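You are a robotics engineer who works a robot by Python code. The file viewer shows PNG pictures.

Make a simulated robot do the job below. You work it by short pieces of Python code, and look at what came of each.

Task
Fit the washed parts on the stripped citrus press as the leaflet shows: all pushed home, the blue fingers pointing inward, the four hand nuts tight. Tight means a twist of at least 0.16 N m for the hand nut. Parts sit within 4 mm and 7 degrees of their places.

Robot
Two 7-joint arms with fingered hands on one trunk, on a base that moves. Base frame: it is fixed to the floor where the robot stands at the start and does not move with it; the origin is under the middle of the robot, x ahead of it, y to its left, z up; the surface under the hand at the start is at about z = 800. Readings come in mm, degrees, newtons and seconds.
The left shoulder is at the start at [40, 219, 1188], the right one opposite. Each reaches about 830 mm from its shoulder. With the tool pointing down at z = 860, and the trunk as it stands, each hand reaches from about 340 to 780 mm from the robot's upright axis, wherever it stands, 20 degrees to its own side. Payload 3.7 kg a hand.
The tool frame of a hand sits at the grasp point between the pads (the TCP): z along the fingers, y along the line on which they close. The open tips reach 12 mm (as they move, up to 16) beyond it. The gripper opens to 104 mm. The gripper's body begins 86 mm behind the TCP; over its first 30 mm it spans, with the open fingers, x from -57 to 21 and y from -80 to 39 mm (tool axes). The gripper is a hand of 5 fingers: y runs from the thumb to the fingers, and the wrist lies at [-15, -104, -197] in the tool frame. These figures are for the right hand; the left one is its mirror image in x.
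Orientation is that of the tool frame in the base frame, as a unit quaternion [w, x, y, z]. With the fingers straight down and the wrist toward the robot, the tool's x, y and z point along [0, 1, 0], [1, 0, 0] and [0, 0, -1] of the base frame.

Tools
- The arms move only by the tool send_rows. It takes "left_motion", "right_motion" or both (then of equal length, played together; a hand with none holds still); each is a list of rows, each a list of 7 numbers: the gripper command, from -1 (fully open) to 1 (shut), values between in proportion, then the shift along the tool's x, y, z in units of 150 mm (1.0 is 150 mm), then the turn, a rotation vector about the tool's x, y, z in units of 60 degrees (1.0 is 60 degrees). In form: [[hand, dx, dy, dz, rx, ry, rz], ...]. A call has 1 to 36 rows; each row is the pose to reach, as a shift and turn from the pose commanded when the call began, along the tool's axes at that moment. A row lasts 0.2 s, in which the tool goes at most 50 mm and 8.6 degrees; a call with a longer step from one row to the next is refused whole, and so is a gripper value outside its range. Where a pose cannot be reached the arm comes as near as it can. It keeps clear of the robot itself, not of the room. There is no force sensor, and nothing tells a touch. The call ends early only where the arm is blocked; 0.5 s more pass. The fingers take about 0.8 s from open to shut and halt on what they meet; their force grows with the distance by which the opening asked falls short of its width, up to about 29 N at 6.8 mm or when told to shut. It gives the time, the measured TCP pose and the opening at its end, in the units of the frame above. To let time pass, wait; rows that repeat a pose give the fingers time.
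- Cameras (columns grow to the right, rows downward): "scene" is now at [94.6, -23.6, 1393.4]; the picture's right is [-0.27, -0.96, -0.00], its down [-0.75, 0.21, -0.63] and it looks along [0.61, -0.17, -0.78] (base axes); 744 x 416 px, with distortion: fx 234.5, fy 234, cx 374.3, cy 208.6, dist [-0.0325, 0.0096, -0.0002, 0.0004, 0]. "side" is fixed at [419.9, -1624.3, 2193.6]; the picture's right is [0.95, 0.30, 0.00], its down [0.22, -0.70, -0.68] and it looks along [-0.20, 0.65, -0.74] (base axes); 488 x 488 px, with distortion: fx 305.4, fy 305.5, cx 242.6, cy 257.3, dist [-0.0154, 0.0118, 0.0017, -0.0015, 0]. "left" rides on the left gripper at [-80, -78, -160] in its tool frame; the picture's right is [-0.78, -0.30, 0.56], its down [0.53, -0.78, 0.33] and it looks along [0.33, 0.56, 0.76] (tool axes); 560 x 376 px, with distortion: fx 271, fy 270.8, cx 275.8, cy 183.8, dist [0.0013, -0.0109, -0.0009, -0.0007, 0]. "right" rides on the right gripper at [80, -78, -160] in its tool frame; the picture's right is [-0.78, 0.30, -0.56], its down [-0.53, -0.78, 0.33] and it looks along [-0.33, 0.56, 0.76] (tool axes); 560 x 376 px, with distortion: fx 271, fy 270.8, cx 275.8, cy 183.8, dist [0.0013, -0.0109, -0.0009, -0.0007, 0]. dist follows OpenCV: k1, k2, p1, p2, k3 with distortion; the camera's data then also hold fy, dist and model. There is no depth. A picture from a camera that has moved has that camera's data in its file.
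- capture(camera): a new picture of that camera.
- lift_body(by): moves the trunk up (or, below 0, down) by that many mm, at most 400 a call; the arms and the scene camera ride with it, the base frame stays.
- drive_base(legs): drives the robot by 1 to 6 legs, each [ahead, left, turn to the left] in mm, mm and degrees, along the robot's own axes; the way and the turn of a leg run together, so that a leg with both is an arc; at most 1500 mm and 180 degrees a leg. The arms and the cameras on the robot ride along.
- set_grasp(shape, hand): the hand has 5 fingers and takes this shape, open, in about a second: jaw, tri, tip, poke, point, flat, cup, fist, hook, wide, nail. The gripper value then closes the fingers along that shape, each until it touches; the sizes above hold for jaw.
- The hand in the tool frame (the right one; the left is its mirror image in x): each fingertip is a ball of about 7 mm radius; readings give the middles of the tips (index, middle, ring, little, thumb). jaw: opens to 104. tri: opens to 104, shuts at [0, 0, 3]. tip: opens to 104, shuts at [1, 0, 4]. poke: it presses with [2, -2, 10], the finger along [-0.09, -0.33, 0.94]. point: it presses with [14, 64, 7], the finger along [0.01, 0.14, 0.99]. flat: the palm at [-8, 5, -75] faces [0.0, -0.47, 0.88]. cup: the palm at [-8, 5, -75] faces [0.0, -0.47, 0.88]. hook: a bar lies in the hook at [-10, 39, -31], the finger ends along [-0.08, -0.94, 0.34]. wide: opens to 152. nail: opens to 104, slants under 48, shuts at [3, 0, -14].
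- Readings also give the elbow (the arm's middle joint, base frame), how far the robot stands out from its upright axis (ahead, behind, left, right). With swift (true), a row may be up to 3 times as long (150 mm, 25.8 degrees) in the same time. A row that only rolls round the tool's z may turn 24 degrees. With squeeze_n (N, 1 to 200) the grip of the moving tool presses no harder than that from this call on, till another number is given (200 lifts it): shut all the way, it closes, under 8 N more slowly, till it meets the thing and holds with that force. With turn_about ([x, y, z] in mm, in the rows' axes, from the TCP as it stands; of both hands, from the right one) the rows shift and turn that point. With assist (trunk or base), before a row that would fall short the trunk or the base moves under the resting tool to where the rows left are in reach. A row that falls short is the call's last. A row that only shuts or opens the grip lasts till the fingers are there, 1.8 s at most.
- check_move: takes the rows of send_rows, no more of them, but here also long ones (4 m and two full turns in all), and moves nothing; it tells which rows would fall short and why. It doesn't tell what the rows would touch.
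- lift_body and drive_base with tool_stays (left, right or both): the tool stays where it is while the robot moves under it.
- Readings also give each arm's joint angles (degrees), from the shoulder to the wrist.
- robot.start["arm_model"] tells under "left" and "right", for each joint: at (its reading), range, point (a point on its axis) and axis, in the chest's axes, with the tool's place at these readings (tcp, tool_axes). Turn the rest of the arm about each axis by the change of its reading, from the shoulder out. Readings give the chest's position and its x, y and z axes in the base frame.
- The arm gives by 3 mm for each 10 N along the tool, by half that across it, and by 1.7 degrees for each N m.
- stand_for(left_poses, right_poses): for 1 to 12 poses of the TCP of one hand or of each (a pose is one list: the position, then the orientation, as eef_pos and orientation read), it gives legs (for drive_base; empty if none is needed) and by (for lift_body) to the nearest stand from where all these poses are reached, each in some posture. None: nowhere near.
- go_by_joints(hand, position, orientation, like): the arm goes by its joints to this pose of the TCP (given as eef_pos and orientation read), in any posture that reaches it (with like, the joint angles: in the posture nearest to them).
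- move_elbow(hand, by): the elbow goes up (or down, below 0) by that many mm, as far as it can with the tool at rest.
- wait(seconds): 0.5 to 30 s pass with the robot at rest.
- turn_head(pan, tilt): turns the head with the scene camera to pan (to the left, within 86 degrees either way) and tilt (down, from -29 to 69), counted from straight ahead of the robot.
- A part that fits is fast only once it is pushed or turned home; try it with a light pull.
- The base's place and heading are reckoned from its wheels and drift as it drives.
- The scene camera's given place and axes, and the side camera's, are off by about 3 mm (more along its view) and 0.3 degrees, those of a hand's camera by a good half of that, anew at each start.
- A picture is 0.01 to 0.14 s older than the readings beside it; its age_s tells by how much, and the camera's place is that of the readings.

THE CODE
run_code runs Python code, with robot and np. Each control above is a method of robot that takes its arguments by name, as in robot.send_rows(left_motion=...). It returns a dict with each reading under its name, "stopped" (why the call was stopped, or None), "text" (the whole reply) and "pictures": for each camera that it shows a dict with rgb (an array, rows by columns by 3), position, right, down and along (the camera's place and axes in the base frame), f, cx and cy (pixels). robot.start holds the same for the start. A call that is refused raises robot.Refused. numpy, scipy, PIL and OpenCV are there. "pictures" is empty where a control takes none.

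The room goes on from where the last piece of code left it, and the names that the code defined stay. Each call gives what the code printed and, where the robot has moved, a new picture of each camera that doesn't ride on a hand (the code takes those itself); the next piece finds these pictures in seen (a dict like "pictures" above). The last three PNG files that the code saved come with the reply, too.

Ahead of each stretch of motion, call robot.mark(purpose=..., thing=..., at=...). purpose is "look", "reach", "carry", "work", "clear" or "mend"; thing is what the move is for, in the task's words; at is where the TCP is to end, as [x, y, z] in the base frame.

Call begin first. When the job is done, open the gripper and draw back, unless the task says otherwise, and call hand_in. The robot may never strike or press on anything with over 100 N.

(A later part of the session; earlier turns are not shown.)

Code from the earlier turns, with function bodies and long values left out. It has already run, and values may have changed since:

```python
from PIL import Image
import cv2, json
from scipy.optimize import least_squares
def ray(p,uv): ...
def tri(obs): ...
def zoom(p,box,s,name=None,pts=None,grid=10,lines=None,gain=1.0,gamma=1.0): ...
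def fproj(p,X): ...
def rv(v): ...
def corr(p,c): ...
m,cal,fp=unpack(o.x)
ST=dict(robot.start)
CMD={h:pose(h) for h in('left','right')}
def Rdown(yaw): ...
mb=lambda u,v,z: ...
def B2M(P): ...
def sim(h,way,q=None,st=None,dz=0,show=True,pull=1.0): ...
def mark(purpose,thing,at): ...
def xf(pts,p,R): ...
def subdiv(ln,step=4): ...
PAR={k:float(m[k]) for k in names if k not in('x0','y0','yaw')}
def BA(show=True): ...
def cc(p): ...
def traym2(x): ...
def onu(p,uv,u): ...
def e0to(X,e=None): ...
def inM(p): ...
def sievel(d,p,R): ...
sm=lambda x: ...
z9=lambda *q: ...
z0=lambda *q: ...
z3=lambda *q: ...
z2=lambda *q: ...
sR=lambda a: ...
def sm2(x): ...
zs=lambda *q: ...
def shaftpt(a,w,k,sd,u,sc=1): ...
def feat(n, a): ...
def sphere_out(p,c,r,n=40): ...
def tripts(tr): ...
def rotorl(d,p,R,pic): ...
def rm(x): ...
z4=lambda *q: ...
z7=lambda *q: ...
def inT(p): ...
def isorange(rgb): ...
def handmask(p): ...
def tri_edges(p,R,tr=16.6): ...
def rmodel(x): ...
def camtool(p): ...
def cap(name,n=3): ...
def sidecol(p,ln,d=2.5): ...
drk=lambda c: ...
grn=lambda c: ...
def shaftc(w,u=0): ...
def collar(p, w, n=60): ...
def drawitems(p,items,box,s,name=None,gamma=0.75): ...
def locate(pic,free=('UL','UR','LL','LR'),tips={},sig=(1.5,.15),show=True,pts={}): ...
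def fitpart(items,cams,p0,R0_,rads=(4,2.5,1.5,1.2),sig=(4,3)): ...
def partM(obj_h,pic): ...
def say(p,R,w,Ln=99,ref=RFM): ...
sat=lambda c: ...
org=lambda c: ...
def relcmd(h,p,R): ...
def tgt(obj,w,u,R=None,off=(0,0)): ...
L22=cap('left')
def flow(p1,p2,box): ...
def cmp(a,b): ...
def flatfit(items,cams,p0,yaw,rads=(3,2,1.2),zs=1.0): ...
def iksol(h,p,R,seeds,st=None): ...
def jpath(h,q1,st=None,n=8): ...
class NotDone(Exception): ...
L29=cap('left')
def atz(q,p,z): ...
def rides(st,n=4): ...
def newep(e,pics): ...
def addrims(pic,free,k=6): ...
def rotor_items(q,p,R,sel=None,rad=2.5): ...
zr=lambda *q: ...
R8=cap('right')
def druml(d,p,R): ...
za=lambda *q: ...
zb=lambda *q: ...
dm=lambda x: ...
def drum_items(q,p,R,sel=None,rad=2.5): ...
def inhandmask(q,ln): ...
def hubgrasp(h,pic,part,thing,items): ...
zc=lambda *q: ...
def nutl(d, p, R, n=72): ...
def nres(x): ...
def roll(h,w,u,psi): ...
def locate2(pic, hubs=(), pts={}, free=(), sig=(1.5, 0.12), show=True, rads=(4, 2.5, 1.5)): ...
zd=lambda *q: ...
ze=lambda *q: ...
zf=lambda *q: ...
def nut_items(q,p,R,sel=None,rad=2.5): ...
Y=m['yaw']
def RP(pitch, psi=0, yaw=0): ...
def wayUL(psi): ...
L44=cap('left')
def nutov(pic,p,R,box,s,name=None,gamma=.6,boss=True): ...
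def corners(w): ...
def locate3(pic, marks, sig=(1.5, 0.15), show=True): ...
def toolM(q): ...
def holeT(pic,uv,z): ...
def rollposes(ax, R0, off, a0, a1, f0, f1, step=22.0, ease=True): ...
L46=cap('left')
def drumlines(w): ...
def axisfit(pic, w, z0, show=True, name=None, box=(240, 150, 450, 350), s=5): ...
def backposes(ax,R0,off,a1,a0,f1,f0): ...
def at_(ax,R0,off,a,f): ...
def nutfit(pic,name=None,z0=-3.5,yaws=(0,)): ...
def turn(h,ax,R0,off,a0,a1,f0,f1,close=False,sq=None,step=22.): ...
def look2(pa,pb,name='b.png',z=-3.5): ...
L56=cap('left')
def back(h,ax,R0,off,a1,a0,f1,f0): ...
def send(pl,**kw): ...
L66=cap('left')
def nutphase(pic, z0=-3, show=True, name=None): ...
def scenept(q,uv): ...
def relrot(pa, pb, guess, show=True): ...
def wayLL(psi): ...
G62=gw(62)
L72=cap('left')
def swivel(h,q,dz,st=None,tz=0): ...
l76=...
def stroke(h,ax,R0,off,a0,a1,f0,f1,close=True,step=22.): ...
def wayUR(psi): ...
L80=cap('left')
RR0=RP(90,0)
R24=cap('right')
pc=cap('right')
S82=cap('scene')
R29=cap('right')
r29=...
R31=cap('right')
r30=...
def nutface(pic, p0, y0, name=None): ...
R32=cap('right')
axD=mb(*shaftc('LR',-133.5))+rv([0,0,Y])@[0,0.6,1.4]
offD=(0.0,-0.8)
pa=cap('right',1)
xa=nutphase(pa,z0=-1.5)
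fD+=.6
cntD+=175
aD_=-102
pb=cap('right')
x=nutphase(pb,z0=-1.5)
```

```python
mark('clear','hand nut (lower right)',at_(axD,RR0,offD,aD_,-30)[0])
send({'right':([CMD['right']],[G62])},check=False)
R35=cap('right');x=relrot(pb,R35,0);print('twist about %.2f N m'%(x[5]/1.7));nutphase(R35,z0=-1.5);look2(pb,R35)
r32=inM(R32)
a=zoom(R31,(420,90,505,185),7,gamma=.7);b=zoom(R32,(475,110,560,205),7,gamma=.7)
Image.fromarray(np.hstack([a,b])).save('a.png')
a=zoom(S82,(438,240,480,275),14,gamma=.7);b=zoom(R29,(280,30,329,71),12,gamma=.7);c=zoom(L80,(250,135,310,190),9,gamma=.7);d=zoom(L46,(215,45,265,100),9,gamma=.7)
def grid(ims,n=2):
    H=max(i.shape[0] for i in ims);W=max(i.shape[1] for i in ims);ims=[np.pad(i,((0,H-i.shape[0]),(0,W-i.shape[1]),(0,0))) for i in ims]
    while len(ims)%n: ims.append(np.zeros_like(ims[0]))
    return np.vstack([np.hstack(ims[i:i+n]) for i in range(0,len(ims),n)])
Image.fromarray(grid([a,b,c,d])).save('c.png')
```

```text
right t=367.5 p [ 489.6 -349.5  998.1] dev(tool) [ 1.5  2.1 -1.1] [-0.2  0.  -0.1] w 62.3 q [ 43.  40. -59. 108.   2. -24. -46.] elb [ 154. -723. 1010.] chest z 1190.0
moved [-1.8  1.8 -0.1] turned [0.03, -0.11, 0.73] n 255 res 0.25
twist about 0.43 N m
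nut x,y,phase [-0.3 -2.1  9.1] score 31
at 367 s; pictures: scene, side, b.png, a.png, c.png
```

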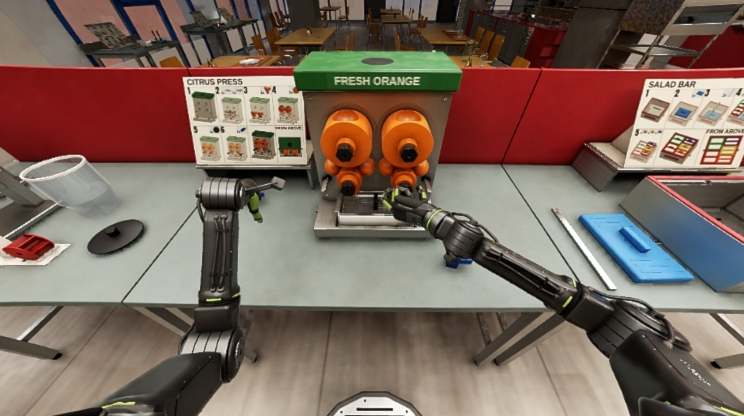

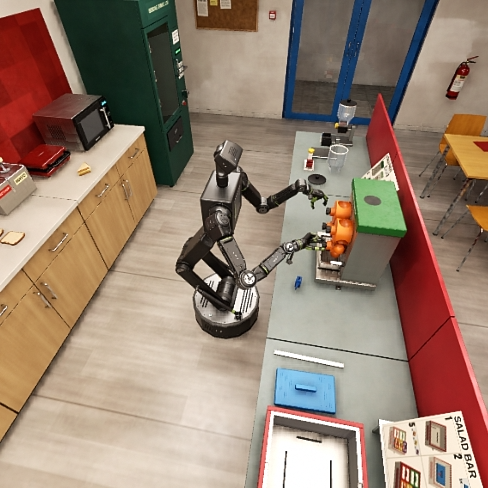

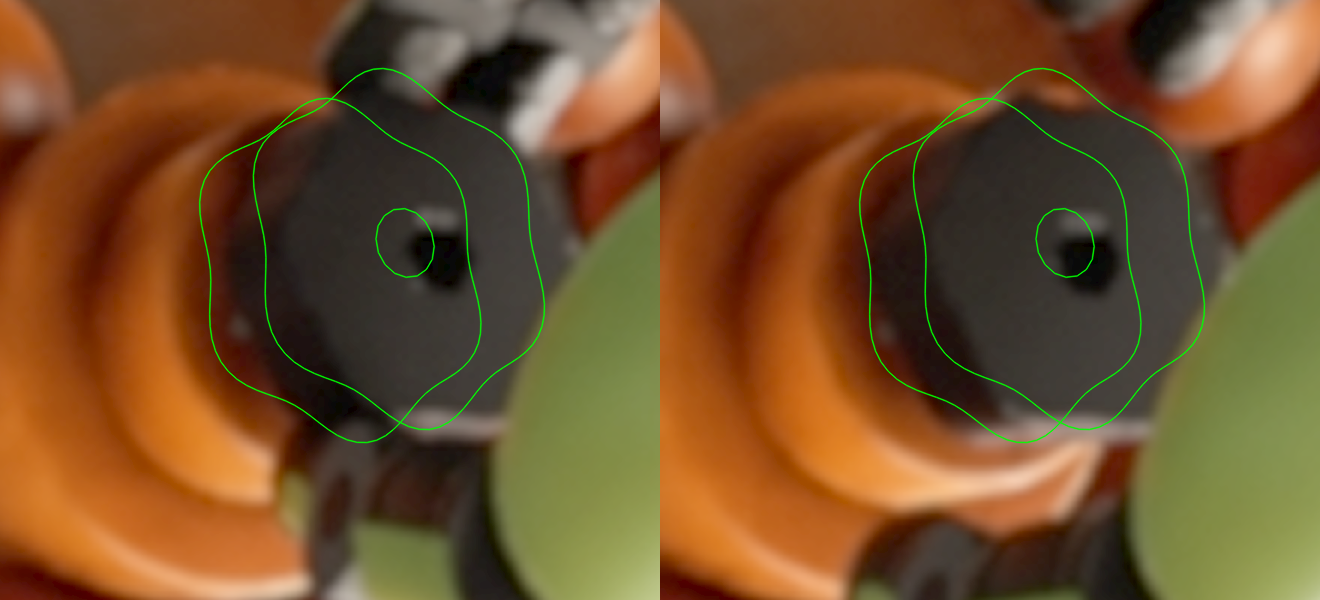

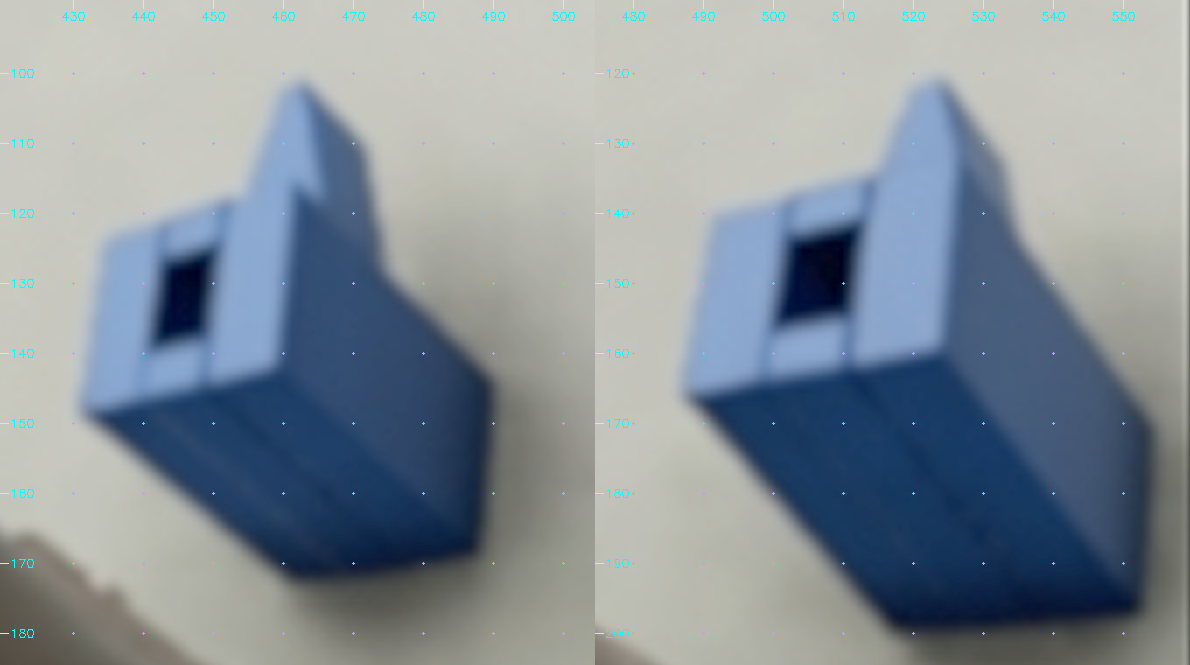

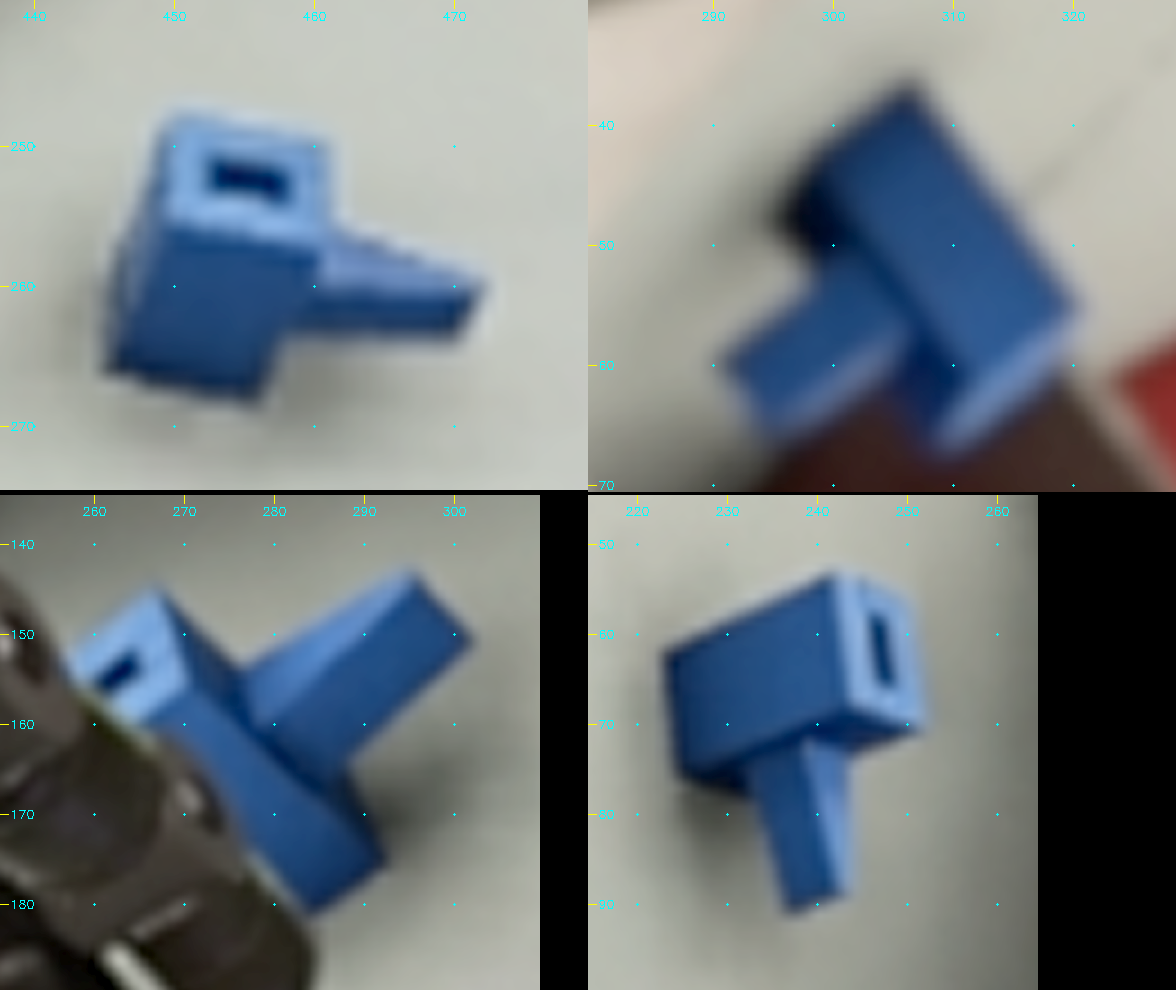

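```python
def finpt(d,n):
    a,b,H,sx,sy,Lb,tb,tt,z1,z2=d;s=1 if n[-1]=='p' else (-1 if n[-1]=='m' else 0)
    k=n[:-1]
    return {'TF':(a,s*b,0),'TB':(-a,s*b,0),'BF':(a,s*b,H),'BB':(-a,s*b,H),'SF':(sx,s*sy,0),'SB':(-sx,s*sy,0),'tipT':(Lb,s*tt,z1),'tipB':(Lb,s*tt,z2),'rootT':(a,s*tb,z1),'rootB':(a,s*tb,z2)}[k]
def finR(b): # blade heading b (deg, M); z down
    x=np.array([np.cos(np.radians(b)),np.sin(np.radians(b)),0]);z=np.array([0,0,-1.]);return np.array([x,np.cross(z,x),z]).T
# fin2: blade toward -v, so +y (p) is -u (toward the robot); fin1 likewise
FO=[(2,r30,{'TFm':(434.5,124),'TFp':(461.8,115.5),'TBp':(459.3,142.3),'TBm':(431,148.3),'BBm':(461,172.5),'BBp':(488,169),'BFp':(490,144),'SFm':(443.2,127),'SFp':(450.5,124.8),'SBp':(449.3,137.7),'SBm':(441.2,139.8),'tipT0':(461.5,101),'tipBp':(471.5,110.5)}),
(2,inM(R32),{'TFm':(491.3,140),'TFp':(526.5,132),'TBp':(524.3,160),'TBm':(487,166),'BBm':(517,200),'BBp':(552.5,197),'BFp':(554,170),'SFm':(502.8,143.5),'SFp':(512.7,141.7),'SBp':(510.3,155),'SBm':(500.2,157),'tipT0':(522.5,121)}),
(2,inM(S82),{'TBm':(449.8,247.5),'TFm':(461,249.8),'TFp':(460.7,257.5),'TBp':(448.8,255.5),'BBp':(444.8,266.3),'BFp':(456.3,268.7),'tipT0':(472.3,259.7),'tipBp':(470.3,264)}),
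(1,inM(L80),{'TFm':(266.7,144.5),'TFp':(270.3,155.3),'BFp':(292.7,175.3),'BBp':(283.8,181.7),'tipT0':(295.2,142.7),'tipBp':(302.2,150.8),'rootTp':(277.3,159),'rootBp':(287,165)}),
(1,inM(L46),{'TBp':(242,53),'TBm':(249.7,56.3),'TFm':(252,70.5),'TFp':(243.3,68.3),'BBp':(222.5,62),'BFp':(224.3,76),'tipT0':(243.5,88.8),'tipBp':(236.5,91.2),'rootTp':(238.7,72),'rootBp':(231.8,74.5)})]
def unp(x): return x[:10],{1:(np.array([x[10],x[11],798.4+x[2]]),finR(x[12])),2:(np.array([x[13],x[14],798.4+x[2]]),finR(x[15]))}
def ff(x):
    d,PP=unp(x);r=[]
    for i,(k,q,pts) in enumerate(FO):
        c_=x[16+6*i:22+6*i];qq=corr(q,c_);r+=list(c_/np.repeat((1.5,.15),3))
        r+=list(((fproj(qq,xf(np.array([finpt(d,n) for n in pts]),*PP[k]))-np.array(list(pts.values())))/.5).ravel())
    return np.r_[r,(d[7]-1.2)/.5]
x0=np.r_[15,15,59,8,4,55,8,1,20,40,34,477,-70,-227,-228,-95,np.zeros(30)]
o=least_squares(ff,x0,loss='soft_l1');FD,FP=unp(o.x);print('a,b,H,sx,sy,Lb,tb,tt,z1,z2',FD.round(1),o.x[10:16].round(1),'rms',np.sqrt((o.fun**2).mean()).round(2));print(o.x[16:].reshape(-1,6).round(2))
def finl(d,p,R):
    f=lambda ns:xf(np.array([finpt(d,n) for n in ns.split()]),p,R)
    return [f('TFp TFm TBm TBp TFp'),f('SFp SFm SBm SBp SFp'),f('BFp BFm BBm BBp BFp')]+[f('T%s B%s'%(k,k)) for k in('Fp','Fm','Bp','Bm')]+[f('rootTp tipTp tipTm rootTm rootTp'),f('rootBp tipBp tipBm rootBm rootBp'),f('tipTp tipBp'),f('rootTp rootBp'),f('rootTm rootBm')]
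ims=[]
for i,((k,q,pts),bx_,s) in enumerate(zip(FO,[(420,90,505,185),(475,110,560,205),(438,240,480,275),(250,135,310,190),(215,45,265,100)],[5,5,10,7,8])):
    ims.append(zoom(corr(q,o.x[16+6*i:22+6*i]),bx_,s,lines=finl(FD,*FP[k]),grid=0,gamma=.7))
ims.append(zoom(r29,(280,30,329,71),9,lines=finl(FD,*FP[1]),grid=0,gamma=.7))
Image.fromarray(grid(ims,3)).save('a.png')
```

```text
a,b,H,sx,sy,Lb,tb,tt,z1,z2 [15.6 13.6 58.5  7.9  3.8 52.8  6.3  1.1 19.7 39.8] [  36.1  481.9  -63.3 -226.8 -226.4 -103.8] rms 1.4
[[ 0.8  0.8 -0.6 -0.1  0.1  0. ]
 [-0.  -0.8  0.5  0.  -0.   0. ]
 [-0.1 -0.5  0.2  0.1 -0.  -0. ]
 [-0.1 -0.6 -0.3  0.  -0.   0. ]
 [-0.2 -0.3 -0.2  0.  -0.   0. ]]
at 367 s; pictures: a.png
```

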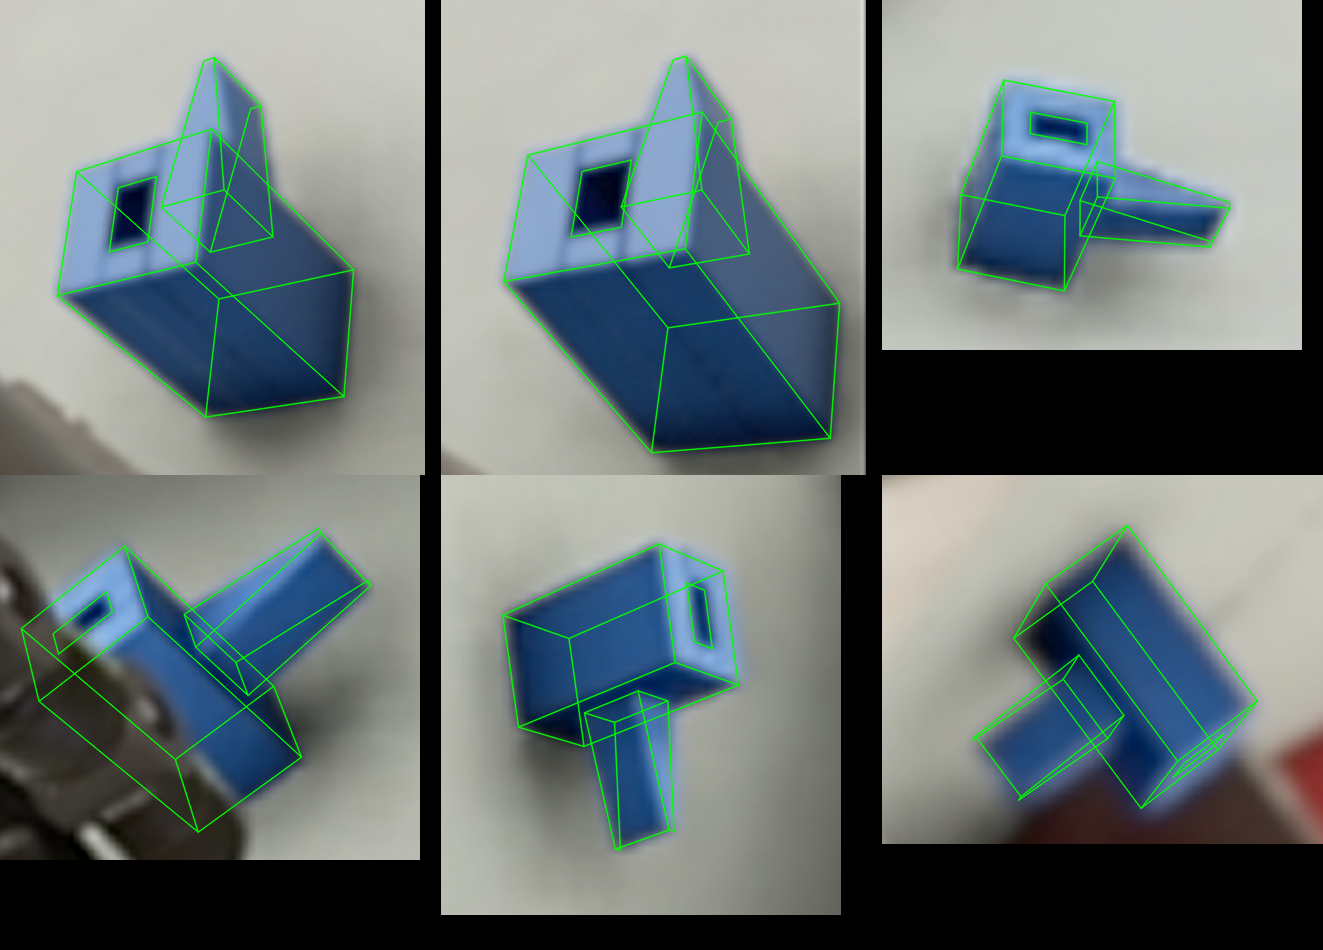

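```python
def pegR(sd,ang=30): # sd=+1 left peg, -1 right peg; x toward the lower shaft, z into the face
    x=np.array([0,-sd*np.cos(np.radians(ang)),np.sin(np.radians(ang))]);z=np.array([1.,0,0]);return np.array([x,np.cross(z,x),z]).T
def pegc(sd,u=0): return np.array([u,sd*PAR['pw'],PAR['pz']])
allp={k:v for k,v in globals().items() if isinstance(v,dict) and 'rgb' in v and 'ep' in v and k[0] in 'LR' and k[1:].isdigit()}
for sd in(1,-1):
    out=[]
    for k,p in allp.items():
        try: q=inM(p)
        except Exception as e: continue
        X=np.array([pegc(sd,-70),pegc(sd,-5)])
        if ((X-q['position'])@q['along']).min()<50: continue
        u=fproj(q,X)
        if (u>8).all() and (u[:,0]<552).all() and (u[:,1]<368).all() and not inhandmask(q,X).any(): out.append((round(float(np.linalg.norm(X[0]-q['position']))),k,p['ep'],u.round(0).astype(int).tolist()))
    print(sd,sorted(out)[:22])
```

```text
1 [(259, 'L22', 1, [[227, 343], [275, 339]]), (259, 'L23', 1, [[226, 346], [273, 342]]), (259, 'L25', 1, [[225, 345], [273, 341]]), (262, 'L24', 1, [[230, 343], [277, 339]]), (265, 'L56', 2, [[489, 88], [486, 130]]), (271, 'L65', 2, [[453, 76], [456, 118]]), (274, 'L76', 2, [[259, 340], [296, 334]]), (288, 'L51', 2, [[413, 70], [423, 109]]), (288, 'L59', 2, [[407, 66], [419, 106]]), (297, 'L62', 2, [[386, 68], [400, 106]]), (302, 'L66', 2, [[366, 68], [383, 105]]), (305, 'R33', 2, [[37, 9], [44, 65]]), (306, 'R34', 2, [[36, 11], [43, 67]]), (311, 'L74', 2, [[284, 335], [314, 331]]), (311, 'L75', 2, [[285, 335], [314, 330]]), (312, 'L26', 1, [[277, 340], [310, 337]]), (312, 'L27', 1, [[277, 340], [310, 337]]), (316, 'L21', 1, [[279, 338], [311, 336]]), (325, 'L35', 2, [[395, 94], [402, 58]]), (361, 'L20', 1, [[307, 333], [331, 330]]), (385, 'L29', 1, [[219, 360], [260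, 353]]), (391, 'R35', 2, [[306, 83], [278, 110]])]
-1 [(210, 'R35', 2, [[104, 304], [98, 303]]), (217, 'L29', 1, [[533, 234], [541, 248]]), (251, 'R8', 2, [[322, 346], [274, 341]]), (253, 'R9', 2, [[320, 343], [273, 338]]), (255, 'R29', 2, [[93, 284], [90, 287]]), (290, 'R5', 2, [[97, 83], [153, 56]]), (309, 'R7', 2, [[268, 337], [236, 334]]), (339, 'L17', 1, [[395, 68], [380, 53]]), (340, 'L19', 1, [[396, 70], [381, 56]]), (347, 'R13', 2, [[163, 59], [203, 59]]), (359, 'R6', 2, [[237, 329], [215, 326]]), (441, 'L56', 2, [[225, 83], [252, 106]]), (446, 'L65', 2, [[203, 103], [232, 124]]), (634, 'L0', 0, [[550, 47], [514, 30]]), (653, 'R1', 1, [[77, 34], [101, 18]]), (699, 'L4', 1, [[300, 44], [281, 56]])]
at 367 s; pictures: none, as the robot has not moved
```

```python
def pegl(d,sd,c=None):
    px,py,ang,u1,u2,qx,qy,cx,cy,ct=d;R=pegR(sd,ang);c=pegc(sd) if c is None else c
    rect=lambda a,b,u:xf(np.array([(a,b,u),(a,-b,u),(-a,-b,u),(-a,b,u),(a,b,u)]),c,R)
    A,B_,C=rect(px,py,-ct),rect(px,py,-u1),rect(qx,qy,-u2);D,E=rect(cx,cy,0),rect(cx,cy,-ct)
    return [A,B_,C,D,E]+[np.array([A[i],B_[i],C[i]]) for i in range(4)]+[np.array([D[i],E[i]]) for i in range(4)]
PD=np.array([7.5,3.5,30,65,70,5.5,2,13,9,12])
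def pegview(k,sd,s=9,lines=True,q=None,c=None,W=33):
    q=q or inM(allp[k]);u=fproj(q,[pegc(sd,-70),pegc(sd,0)]).mean(0).round().astype(int);bx_=(u[0]-W-8,u[1]-W,u[0]+W+8,u[1]+W)
    im=zoom(q,bx_,s,lines=pegl(PD,sd,c) if lines else None,grid=0 if lines else 10,gamma=.6);cv2.putText(im,k,(5,im.shape[0]-8),0,.7,(255,255,0),2);return im
Image.fromarray(grid([pegview(k,-1,8,False) for k in('R35','L29','R8','R29')],2)).save('a.png')
Image.fromarray(grid([pegview(k,-1,8) for k in('R35','L29','R8','R29')],2)).save('b.png')
Image.fromarray(grid([pegview(k,1,8,False) for k in('L22','L56','L76','L66')],2)).save('c.png')
```

```text
at 367 s; pictures: a.png, b.png, c.png
```

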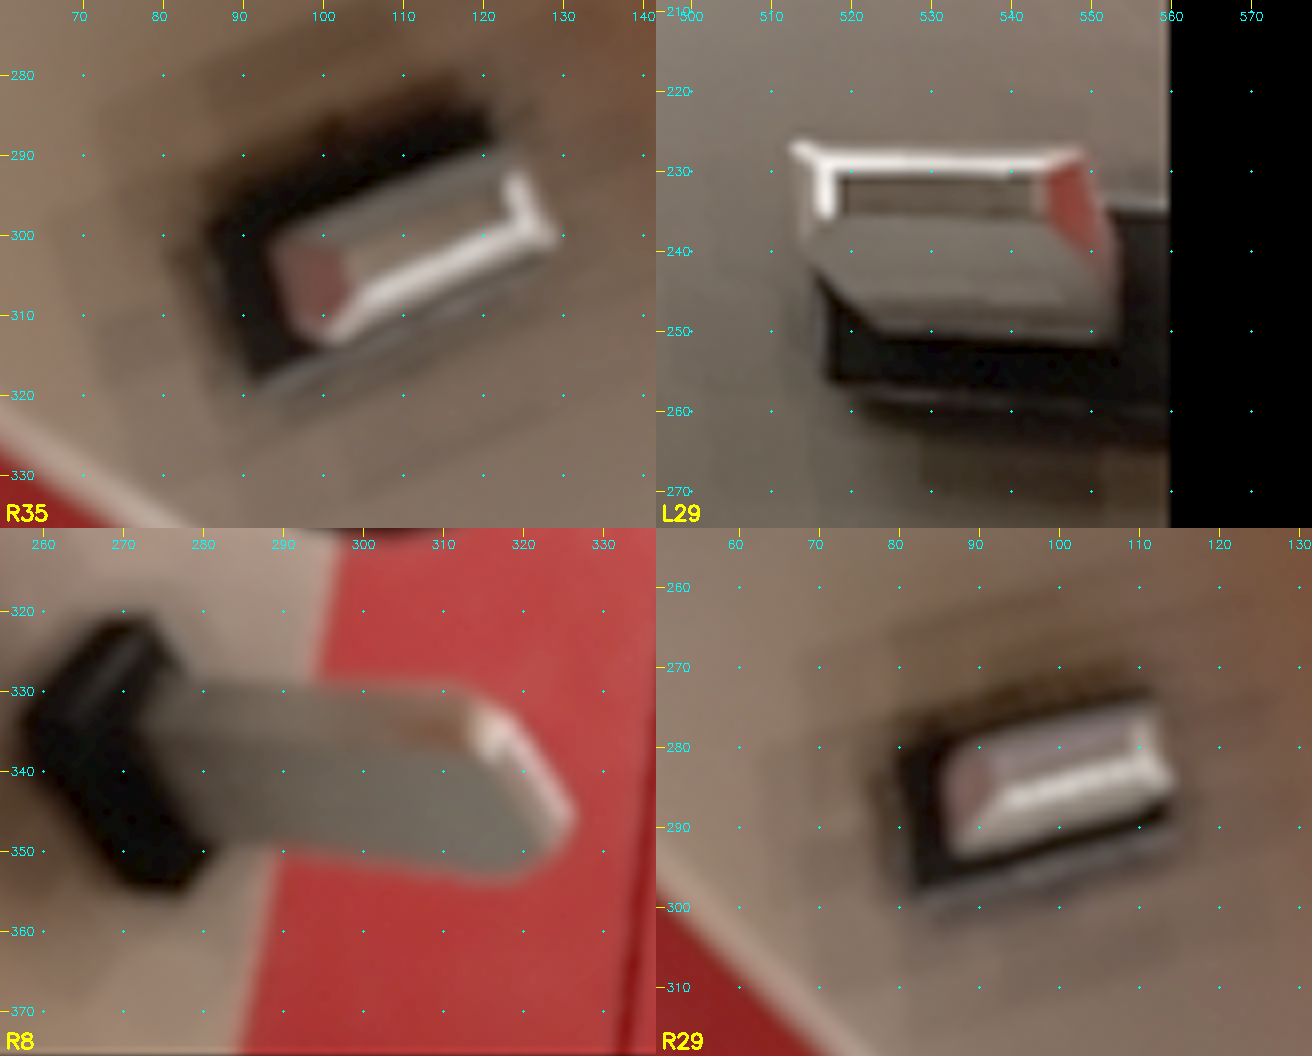

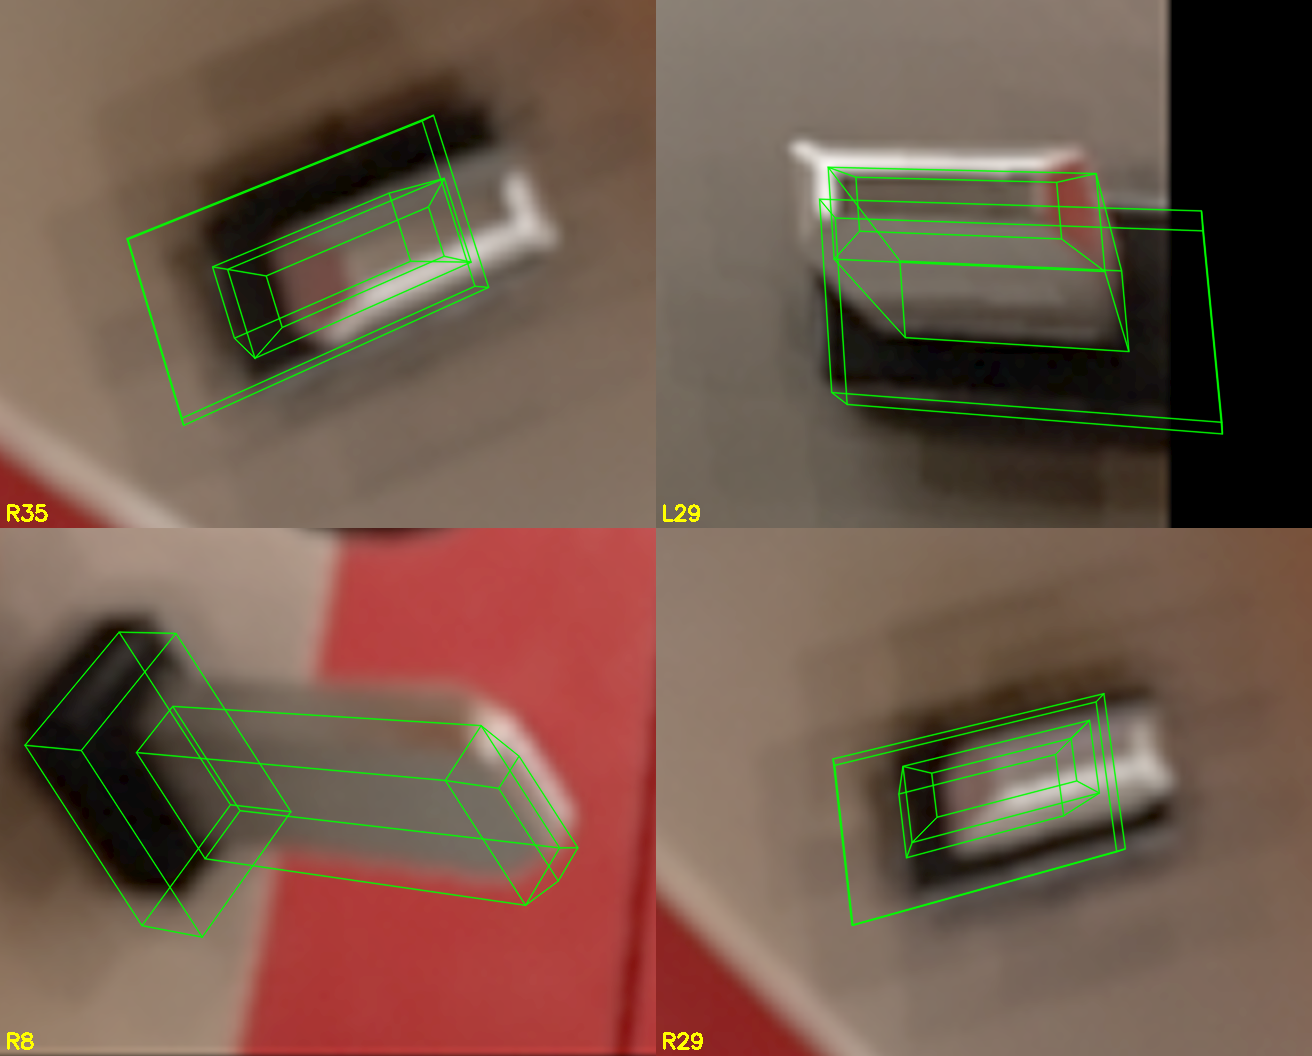

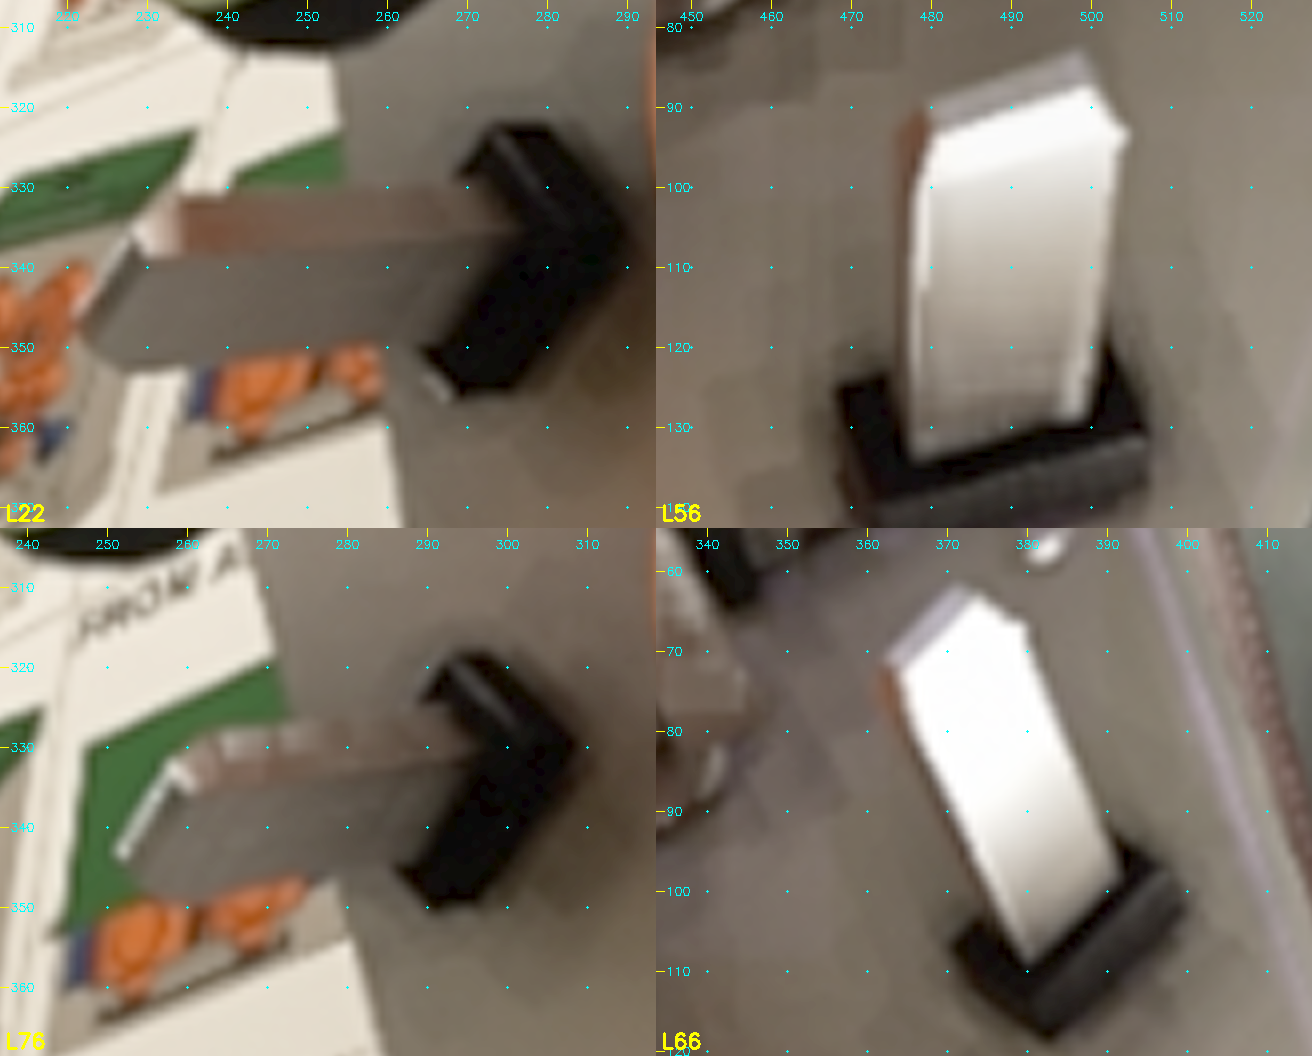

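```python
def pegring(d,ring):
    px,py,ang,u1,u2,qx,qy,cx,cy,ct=d
    a,b,u={'A':(px,py,-ct),'B':(px,py,-u1),'C':(qx,qy,-u2),'D':(cx,cy,0),'E':(cx,cy,-ct)}[ring]
    return np.array([(a,b,u),(a,-b,u),(-a,-b,u),(-a,b,u)])
PO=[(-1,inM(L29),1.5,[('B',512.5,226.7),('B',548.5,227.7),('C',516.7,229.5),('C',544.3,229.7),('C',544,235.3),('C',517,235.7),('A',523,250.3),('A',553,251.7),('E',517,257)]),
(-1,inM(R35),2,[('B',93.7,300.8),('B',98.5,313.8),('B',129,300.7),('C',101.5,301.5),('C',103.3,307),('C',125,298),('C',123.3,292.5),('E',86,299),('E',92,318.7)]),
(-1,r29,.7,[('B',86.7,280.5),('B',87.5,293.5),('B',114,284.5),('B',111.5,275.5),('E',80,279.5),('E',82.5,298.5)]),
(-1,inM(R8),2,[('C',326.5,346),('C',319,333),('B',313,329.5),('B',318,354),('A',282,350)]),
(1,inM(L56),1.5,[('C',479,90),('C',498.5,83),('C',500.2,87.5),('C',480.3,93.5),('B',504.7,93),('B',478.5,101),('A',477.3,134.5),('A',499.5,128.5),('E',468.3,124.5),('E',472.5,138.5),('E',506.8,130.8)]),
(1,inM(L66),1.5,[('C',362.5,70.7),('C',371.7,61.8),('C',374,63),('C',364.3,72.5),('B',379.8,67),('A',380.3,109.3),('A',391.5,98.7),('E',370.7,106.5),('E',398,97.5)]),
(1,l76,.7,[('C',251.3,343.3),('C',258,332),('B',262,328.3),('B',259.5,349.5)]),
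(1,inM(L22),1.5,[('C',221.3,347),('C',228.3,335.5),('B',233.7,331),('B',228.5,353.3)])]
def pr_(x,i):
    sd,q,sg,mk=PO[i];qq=corr(q,x[12+6*i:18+6*i]);c=np.array([0,sd*x[10],x[11]]);R=pegR(sd,x[2])
    return qq,[fproj(qq,xf(pegring(x[:10],m_[0]),c,R)) for m_ in mk]
x=np.r_[7.5,3.5,30,65,70,5.5,1.7,12,8,10,160,952,np.zeros(48)]
for it in range(4):
    idx=[]
    for i in range(8):
        U=pr_(x,i)[1];mk=PO[i][3];sh=np.zeros(2)
        for _ in range(3):
            I=[np.argmin(np.linalg.norm(u+sh-m_[1:],axis=1)) for u,m_ in zip(U,mk)];sh=np.median([np.array(m_[1:])-u[j] for u,m_,j in zip(U,mk,I)],0)
        idx.append(I)
    def f(x):
        r=[]
        for i in range(8):
            r+=list(x[12+6*i:18+6*i]/np.repeat((PO[i][2],.15),3));U=pr_(x,i)[1]
            for u,m_,j in zip(U,PO[i][3],idx[i]): r+=list((u[j]-m_[1:])/.6)
        return np.array(r)
    o=least_squares(f,x,loss='soft_l1');x=o.x
print('px,py,ang,u1,u2,qx,qy,cx,cy,ct,pw,pz',x[:12].round(2).tolist(),'rms',np.sqrt((o.fun**2).mean()).round(2));print(x[12:].reshape(-1,6).round(1))
PD=x[:10].copy();PW,PZ=x[10:12]
print('angle to the shaft',np.degrees(np.arctan2(m['zl']-PZ,PW-m['s'])),np.hypot(m['zl']-PZ,PW-m['s']))
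pegc=lambda sd,u=0:np.array([u,sd*PW,PZ])
ks=['L29','R35','R29','R8','L56','L66','L76','L22']
Image.fromarray(grid([pegview(k,PO[i][0],5,q=pr_(x,i)[0]) for i,k in enumerate(ks)],3)).save('a.png')
```

```text
px,py,ang,u1,u2,qx,qy,cx,cy,ct,pw,pz [8.25, 4.15, 29.36, 64.68, 71.21, 5.97, 1.77, 11.95, 8.12, 11.87, 161.61, 951.96] rms 0.94
[[ 0.1 -0.4 -0.2  0.   0.1 -0. ]
 [-3.3  2.6 -1.1 -0.  -0.1  0. ]
 [-0.1  0.  -0.1 -0.1 -0.1 -0. ]
 [ 1.   0.5 -1.8  0.   0.   0. ]
 [-0.4  0.2  0.8 -0.  -0.  -0. ]
 [-0.9  0.3  1.9 -0.  -0.  -0.1]
 [-0.   0.  -0.1 -0.  -0.   0. ]
 [ 0.3 -1.5  0.2  0.   0.   0. ]]
angle to the shaft 29.263124723958846 95.7995603920642
at 367 s; pictures: a.png
```

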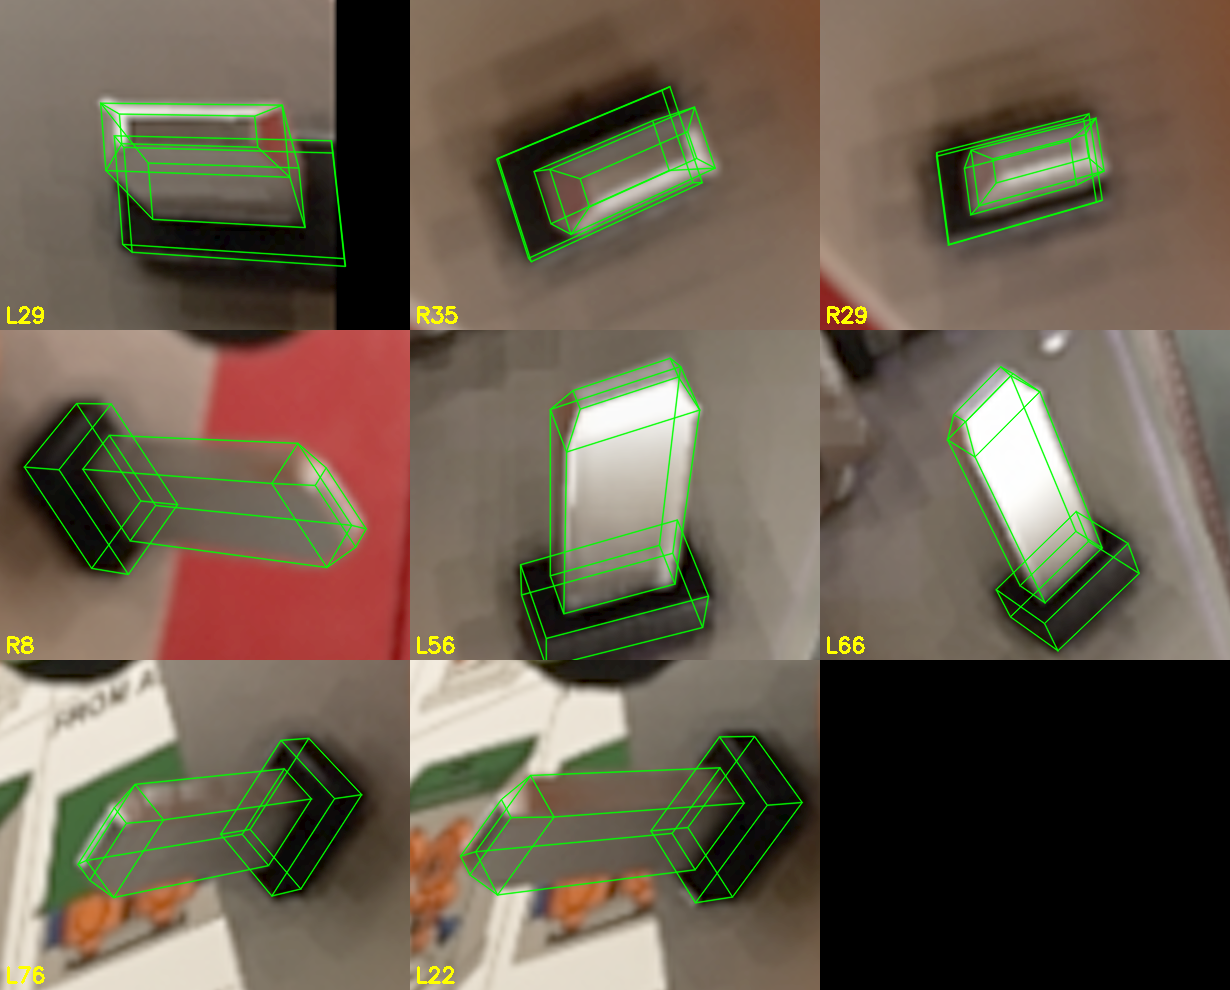

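```python
t=inT(L44)
def onx(t,uv,x): d=ray(t,uv);return t['position']+d*(x-t['position'][0])/d[0]
for nm,uv in(('DIP disc',(279.6,182.8)),('PIP disc',(258,160.8)),('outer PIP',(254,150.5)),('outer DIP',(278,173.5)),('prox start',(212,135.5)),('thumb IP disc',(294.5,274))): print(nm,onx(t,uv,-17 if 'thumb' not in nm else -9).round(0))
t=inT(L72)
for nm,uv in(('open DIP disc',(272,168.5)),('open PIP disc',(252,152.5)),('outer PIP',(247,143))): print(nm,onx(t,uv,-17).round(0))
# left hand seen from the side in R29
Ltp,LtR=L80['tool'];Ltp=B2M(Ltp);LtR=rv([0,0,-Y])@LtR
zoom(r29,(345,15,480,150),8,'a.png',lines=[xf(np.array([(-9,y,-200),(-9,y,20)]),Ltp,LtR) for y in(-80,-40,0,20,40,60)]+[xf(np.array([(-9,-90,z),(-9,70,z)]),Ltp,LtR) for z in(0,-40,-80,-120,-160)],grid=0,gamma=.6)
f2=np.array([-226.8,-226.4,857])
for nm,yaw,psi in(('A',-13.8,-150.6),('B1',-103.8,-60.6)):
    print(nm);Rg=Rdown(Y+yaw);ps0=-yaw
    q=sim('right',[at_(axD,RR0,offD,aD_,-25),(mb(-215,-190,975),RP(55,-102+(ps0+102)*.55)),(mb(*(f2+[0,0,45])),Rg),(mb(*(f2+[0,0,-7])),Rg)])
    q=sim('right',[(mb(*(f2+[0,0,30])),Rg),(mb(-235,-200,945),RP(50,(ps0+psi)/2)),(mb(*pegc(-1,-160)),RP(90,psi)),(mb(*pegc(-1,-64)),RP(90,psi))],q=q)
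```

```text
DIP disc [-17.  31.  -7.]
PIP disc [-17.  41. -29.]
outer PIP [-17.  51. -29.]
outer DIP [-17.  42.  -3.]
prox start [-17.  36. -73.]
thumb IP disc [ -9. -36. -16.]
open DIP disc [-17.  43. -11.]
open PIP disc [-17.  46. -33.]
outer PIP [-17.  54. -36.]
A
   [ 456. -355. 1000.] [ 37.  42. -56. 115.  -1. -27. -45.] elb [ 135. -734. 1003.] err 0.0 maxstep 4
   [ 413. -474.  975.] [  1.  40. -15. 126.  12. -26.  -2.] elb [   0. -750.  947.] err 0.0 maxstep 4
   [ 405. -512.  902.] [  22.   13.   -9.  116.    2. -101.   24.] elb [  95. -604.  910.] err 0.0 maxstep 7
   [ 405. -512.  850.] [ 16.  13. -10. 112.   1. -91.  25.] elb [  66. -610.  899.] err 0.0 maxstep 3
   [ 405. -512.  887.] [ 20.  14. -10. 115.   2. -98.  25.] elb [  86. -609.  907.] err 0.0 maxstep 3
   [ 394. -486.  945.] [ 11.  61. -26. 124.  47. -26. -36.] elb [  35. -816. 1034.] err 0.0 maxstep 6
   [ 464. -440.  952.] [ 42.  49. -60. 117.  17. -52. -93.] elb [ 136. -760. 1033.] err 0.0 maxstep 4
   [ 560. -429.  952.] [  52.   40.  -63.   95.   28.  -43. -103.] elb [ 183. -717. 1044.] err 0.0 maxstep 6
B1
   [ 456. -355. 1000.] [ 37.  42. -56. 115.  -1. -27. -45.] elb [ 135. -734. 1003.] err 0.0 maxstep 4
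   [ 413. -474.  975.] [ -8. -12.   1. 127.  -9. -27.   5.] elb [ -76. -489.  881.] err 0.0 maxstep 5
   [ 405. -512.  902.] [  35.  -20.    7.   87.  -65. -112.   77.] elb [ 130. -425.  958.] err 27.2 maxstep 15
   [ 405. -512.  850.] [  34.  -20.    8.   80.  -63. -112.   83.] elb [ 124. -426.  953.] err 19.8 maxstep 2
   [ 405. -512.  887.] [  35.  -20.    8.   85.  -64. -112.   78.] elb [ 128. -425.  956.] err 20.8 maxstep 3
   [ 394. -486.  945.] [ -5.  20. -22. 128. -44. -53.  71.] elb [ -41. -657.  891.] err 9.5 maxstep 6
   [ 464. -440.  952.] [  20.   46.  -49.   99. -121.  -28.  100.] elb [  72. -757.  979.] err 0.0 maxstep 7
   [ 560. -429.  952.] [  40.   39.  -62.   77. -126.  -32.  115.] elb [ 148. -715.  999.] err 0.0 maxstep 6
at 367 s; pictures: a.png
```

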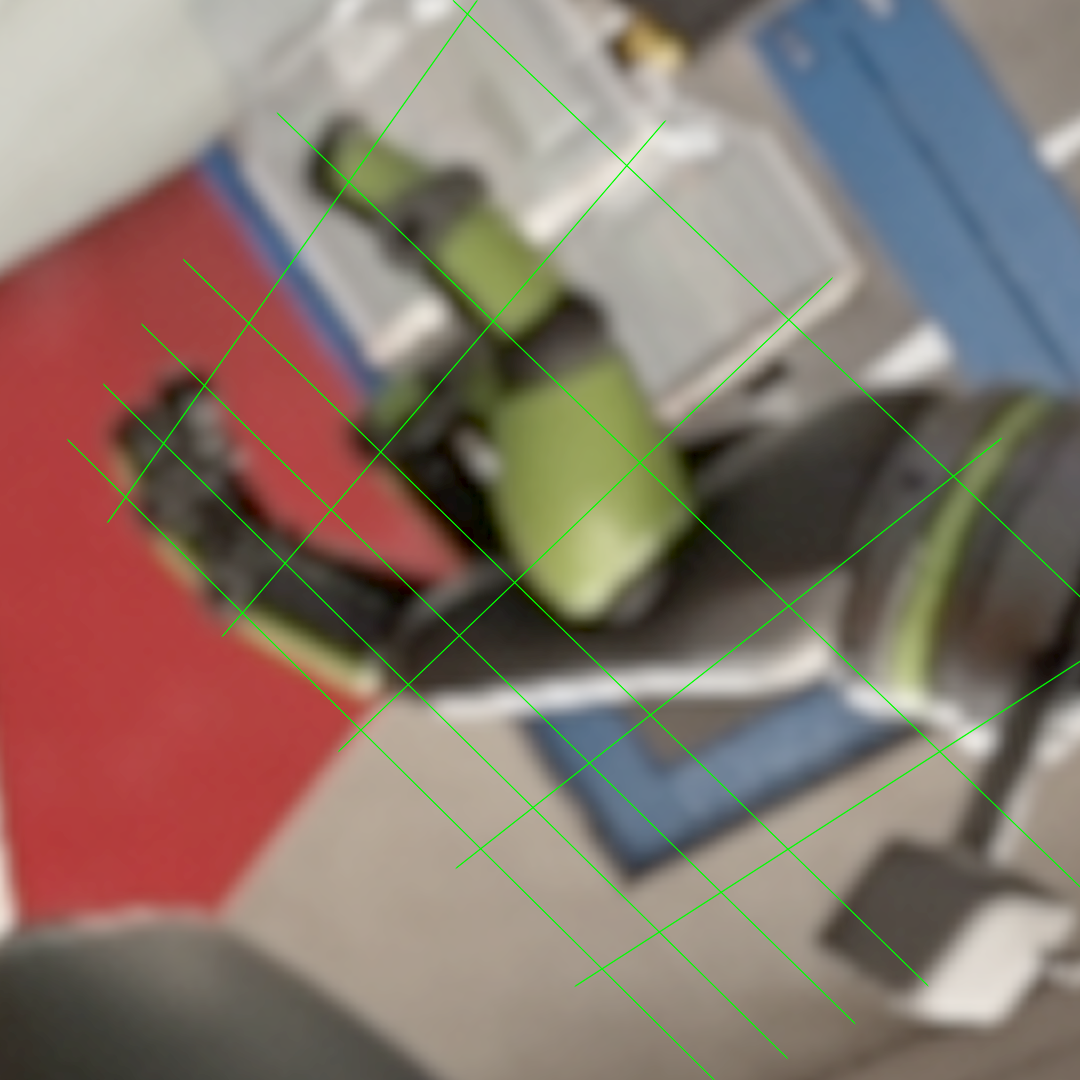

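```python
def rim(z,w,u): return np.array([(0,-w,z),(u,-w,z),(u,w,z),(0,w,z)])
zoom(r29,(40,30,300,230),5,'a.png',lines=[subdiv(rim(898.4,122,-122),20) if False else np.vstack([np.linspace(a,b,15) for a,b in zip(rim(898.4,122,-122)[:-1],rim(898.4,122,-122)[1:])])],grid=20,gamma=.7)
s82=inM(S82)
zoom(s82,(325,185,430,235),11,'b.png',lines=[np.vstack([np.linspace(a,b,15) for a,b in zip(rim(898.4,122,-122)[:-1],rim(898.4,122,-122)[1:])])],grid=10,gamma=.7)
print(tri([r29,s82],[(96.5,183),(414.3,211.3)]) if True else '')
```

```text
Traceback (most recent call last):
  File "code169", line 5, in <module>
    print(tri([r29,s82],[(96.5,183),(414.3,211.3)]) if True else '')
          ~~~^^^^^^^^^^^^^^^^^^^^^^^^^^^^^^^^^^^^^^
TypeError: tri() takes 1 positional argument but 2 were given
at 367 s; pictures: a.png, b.png
```

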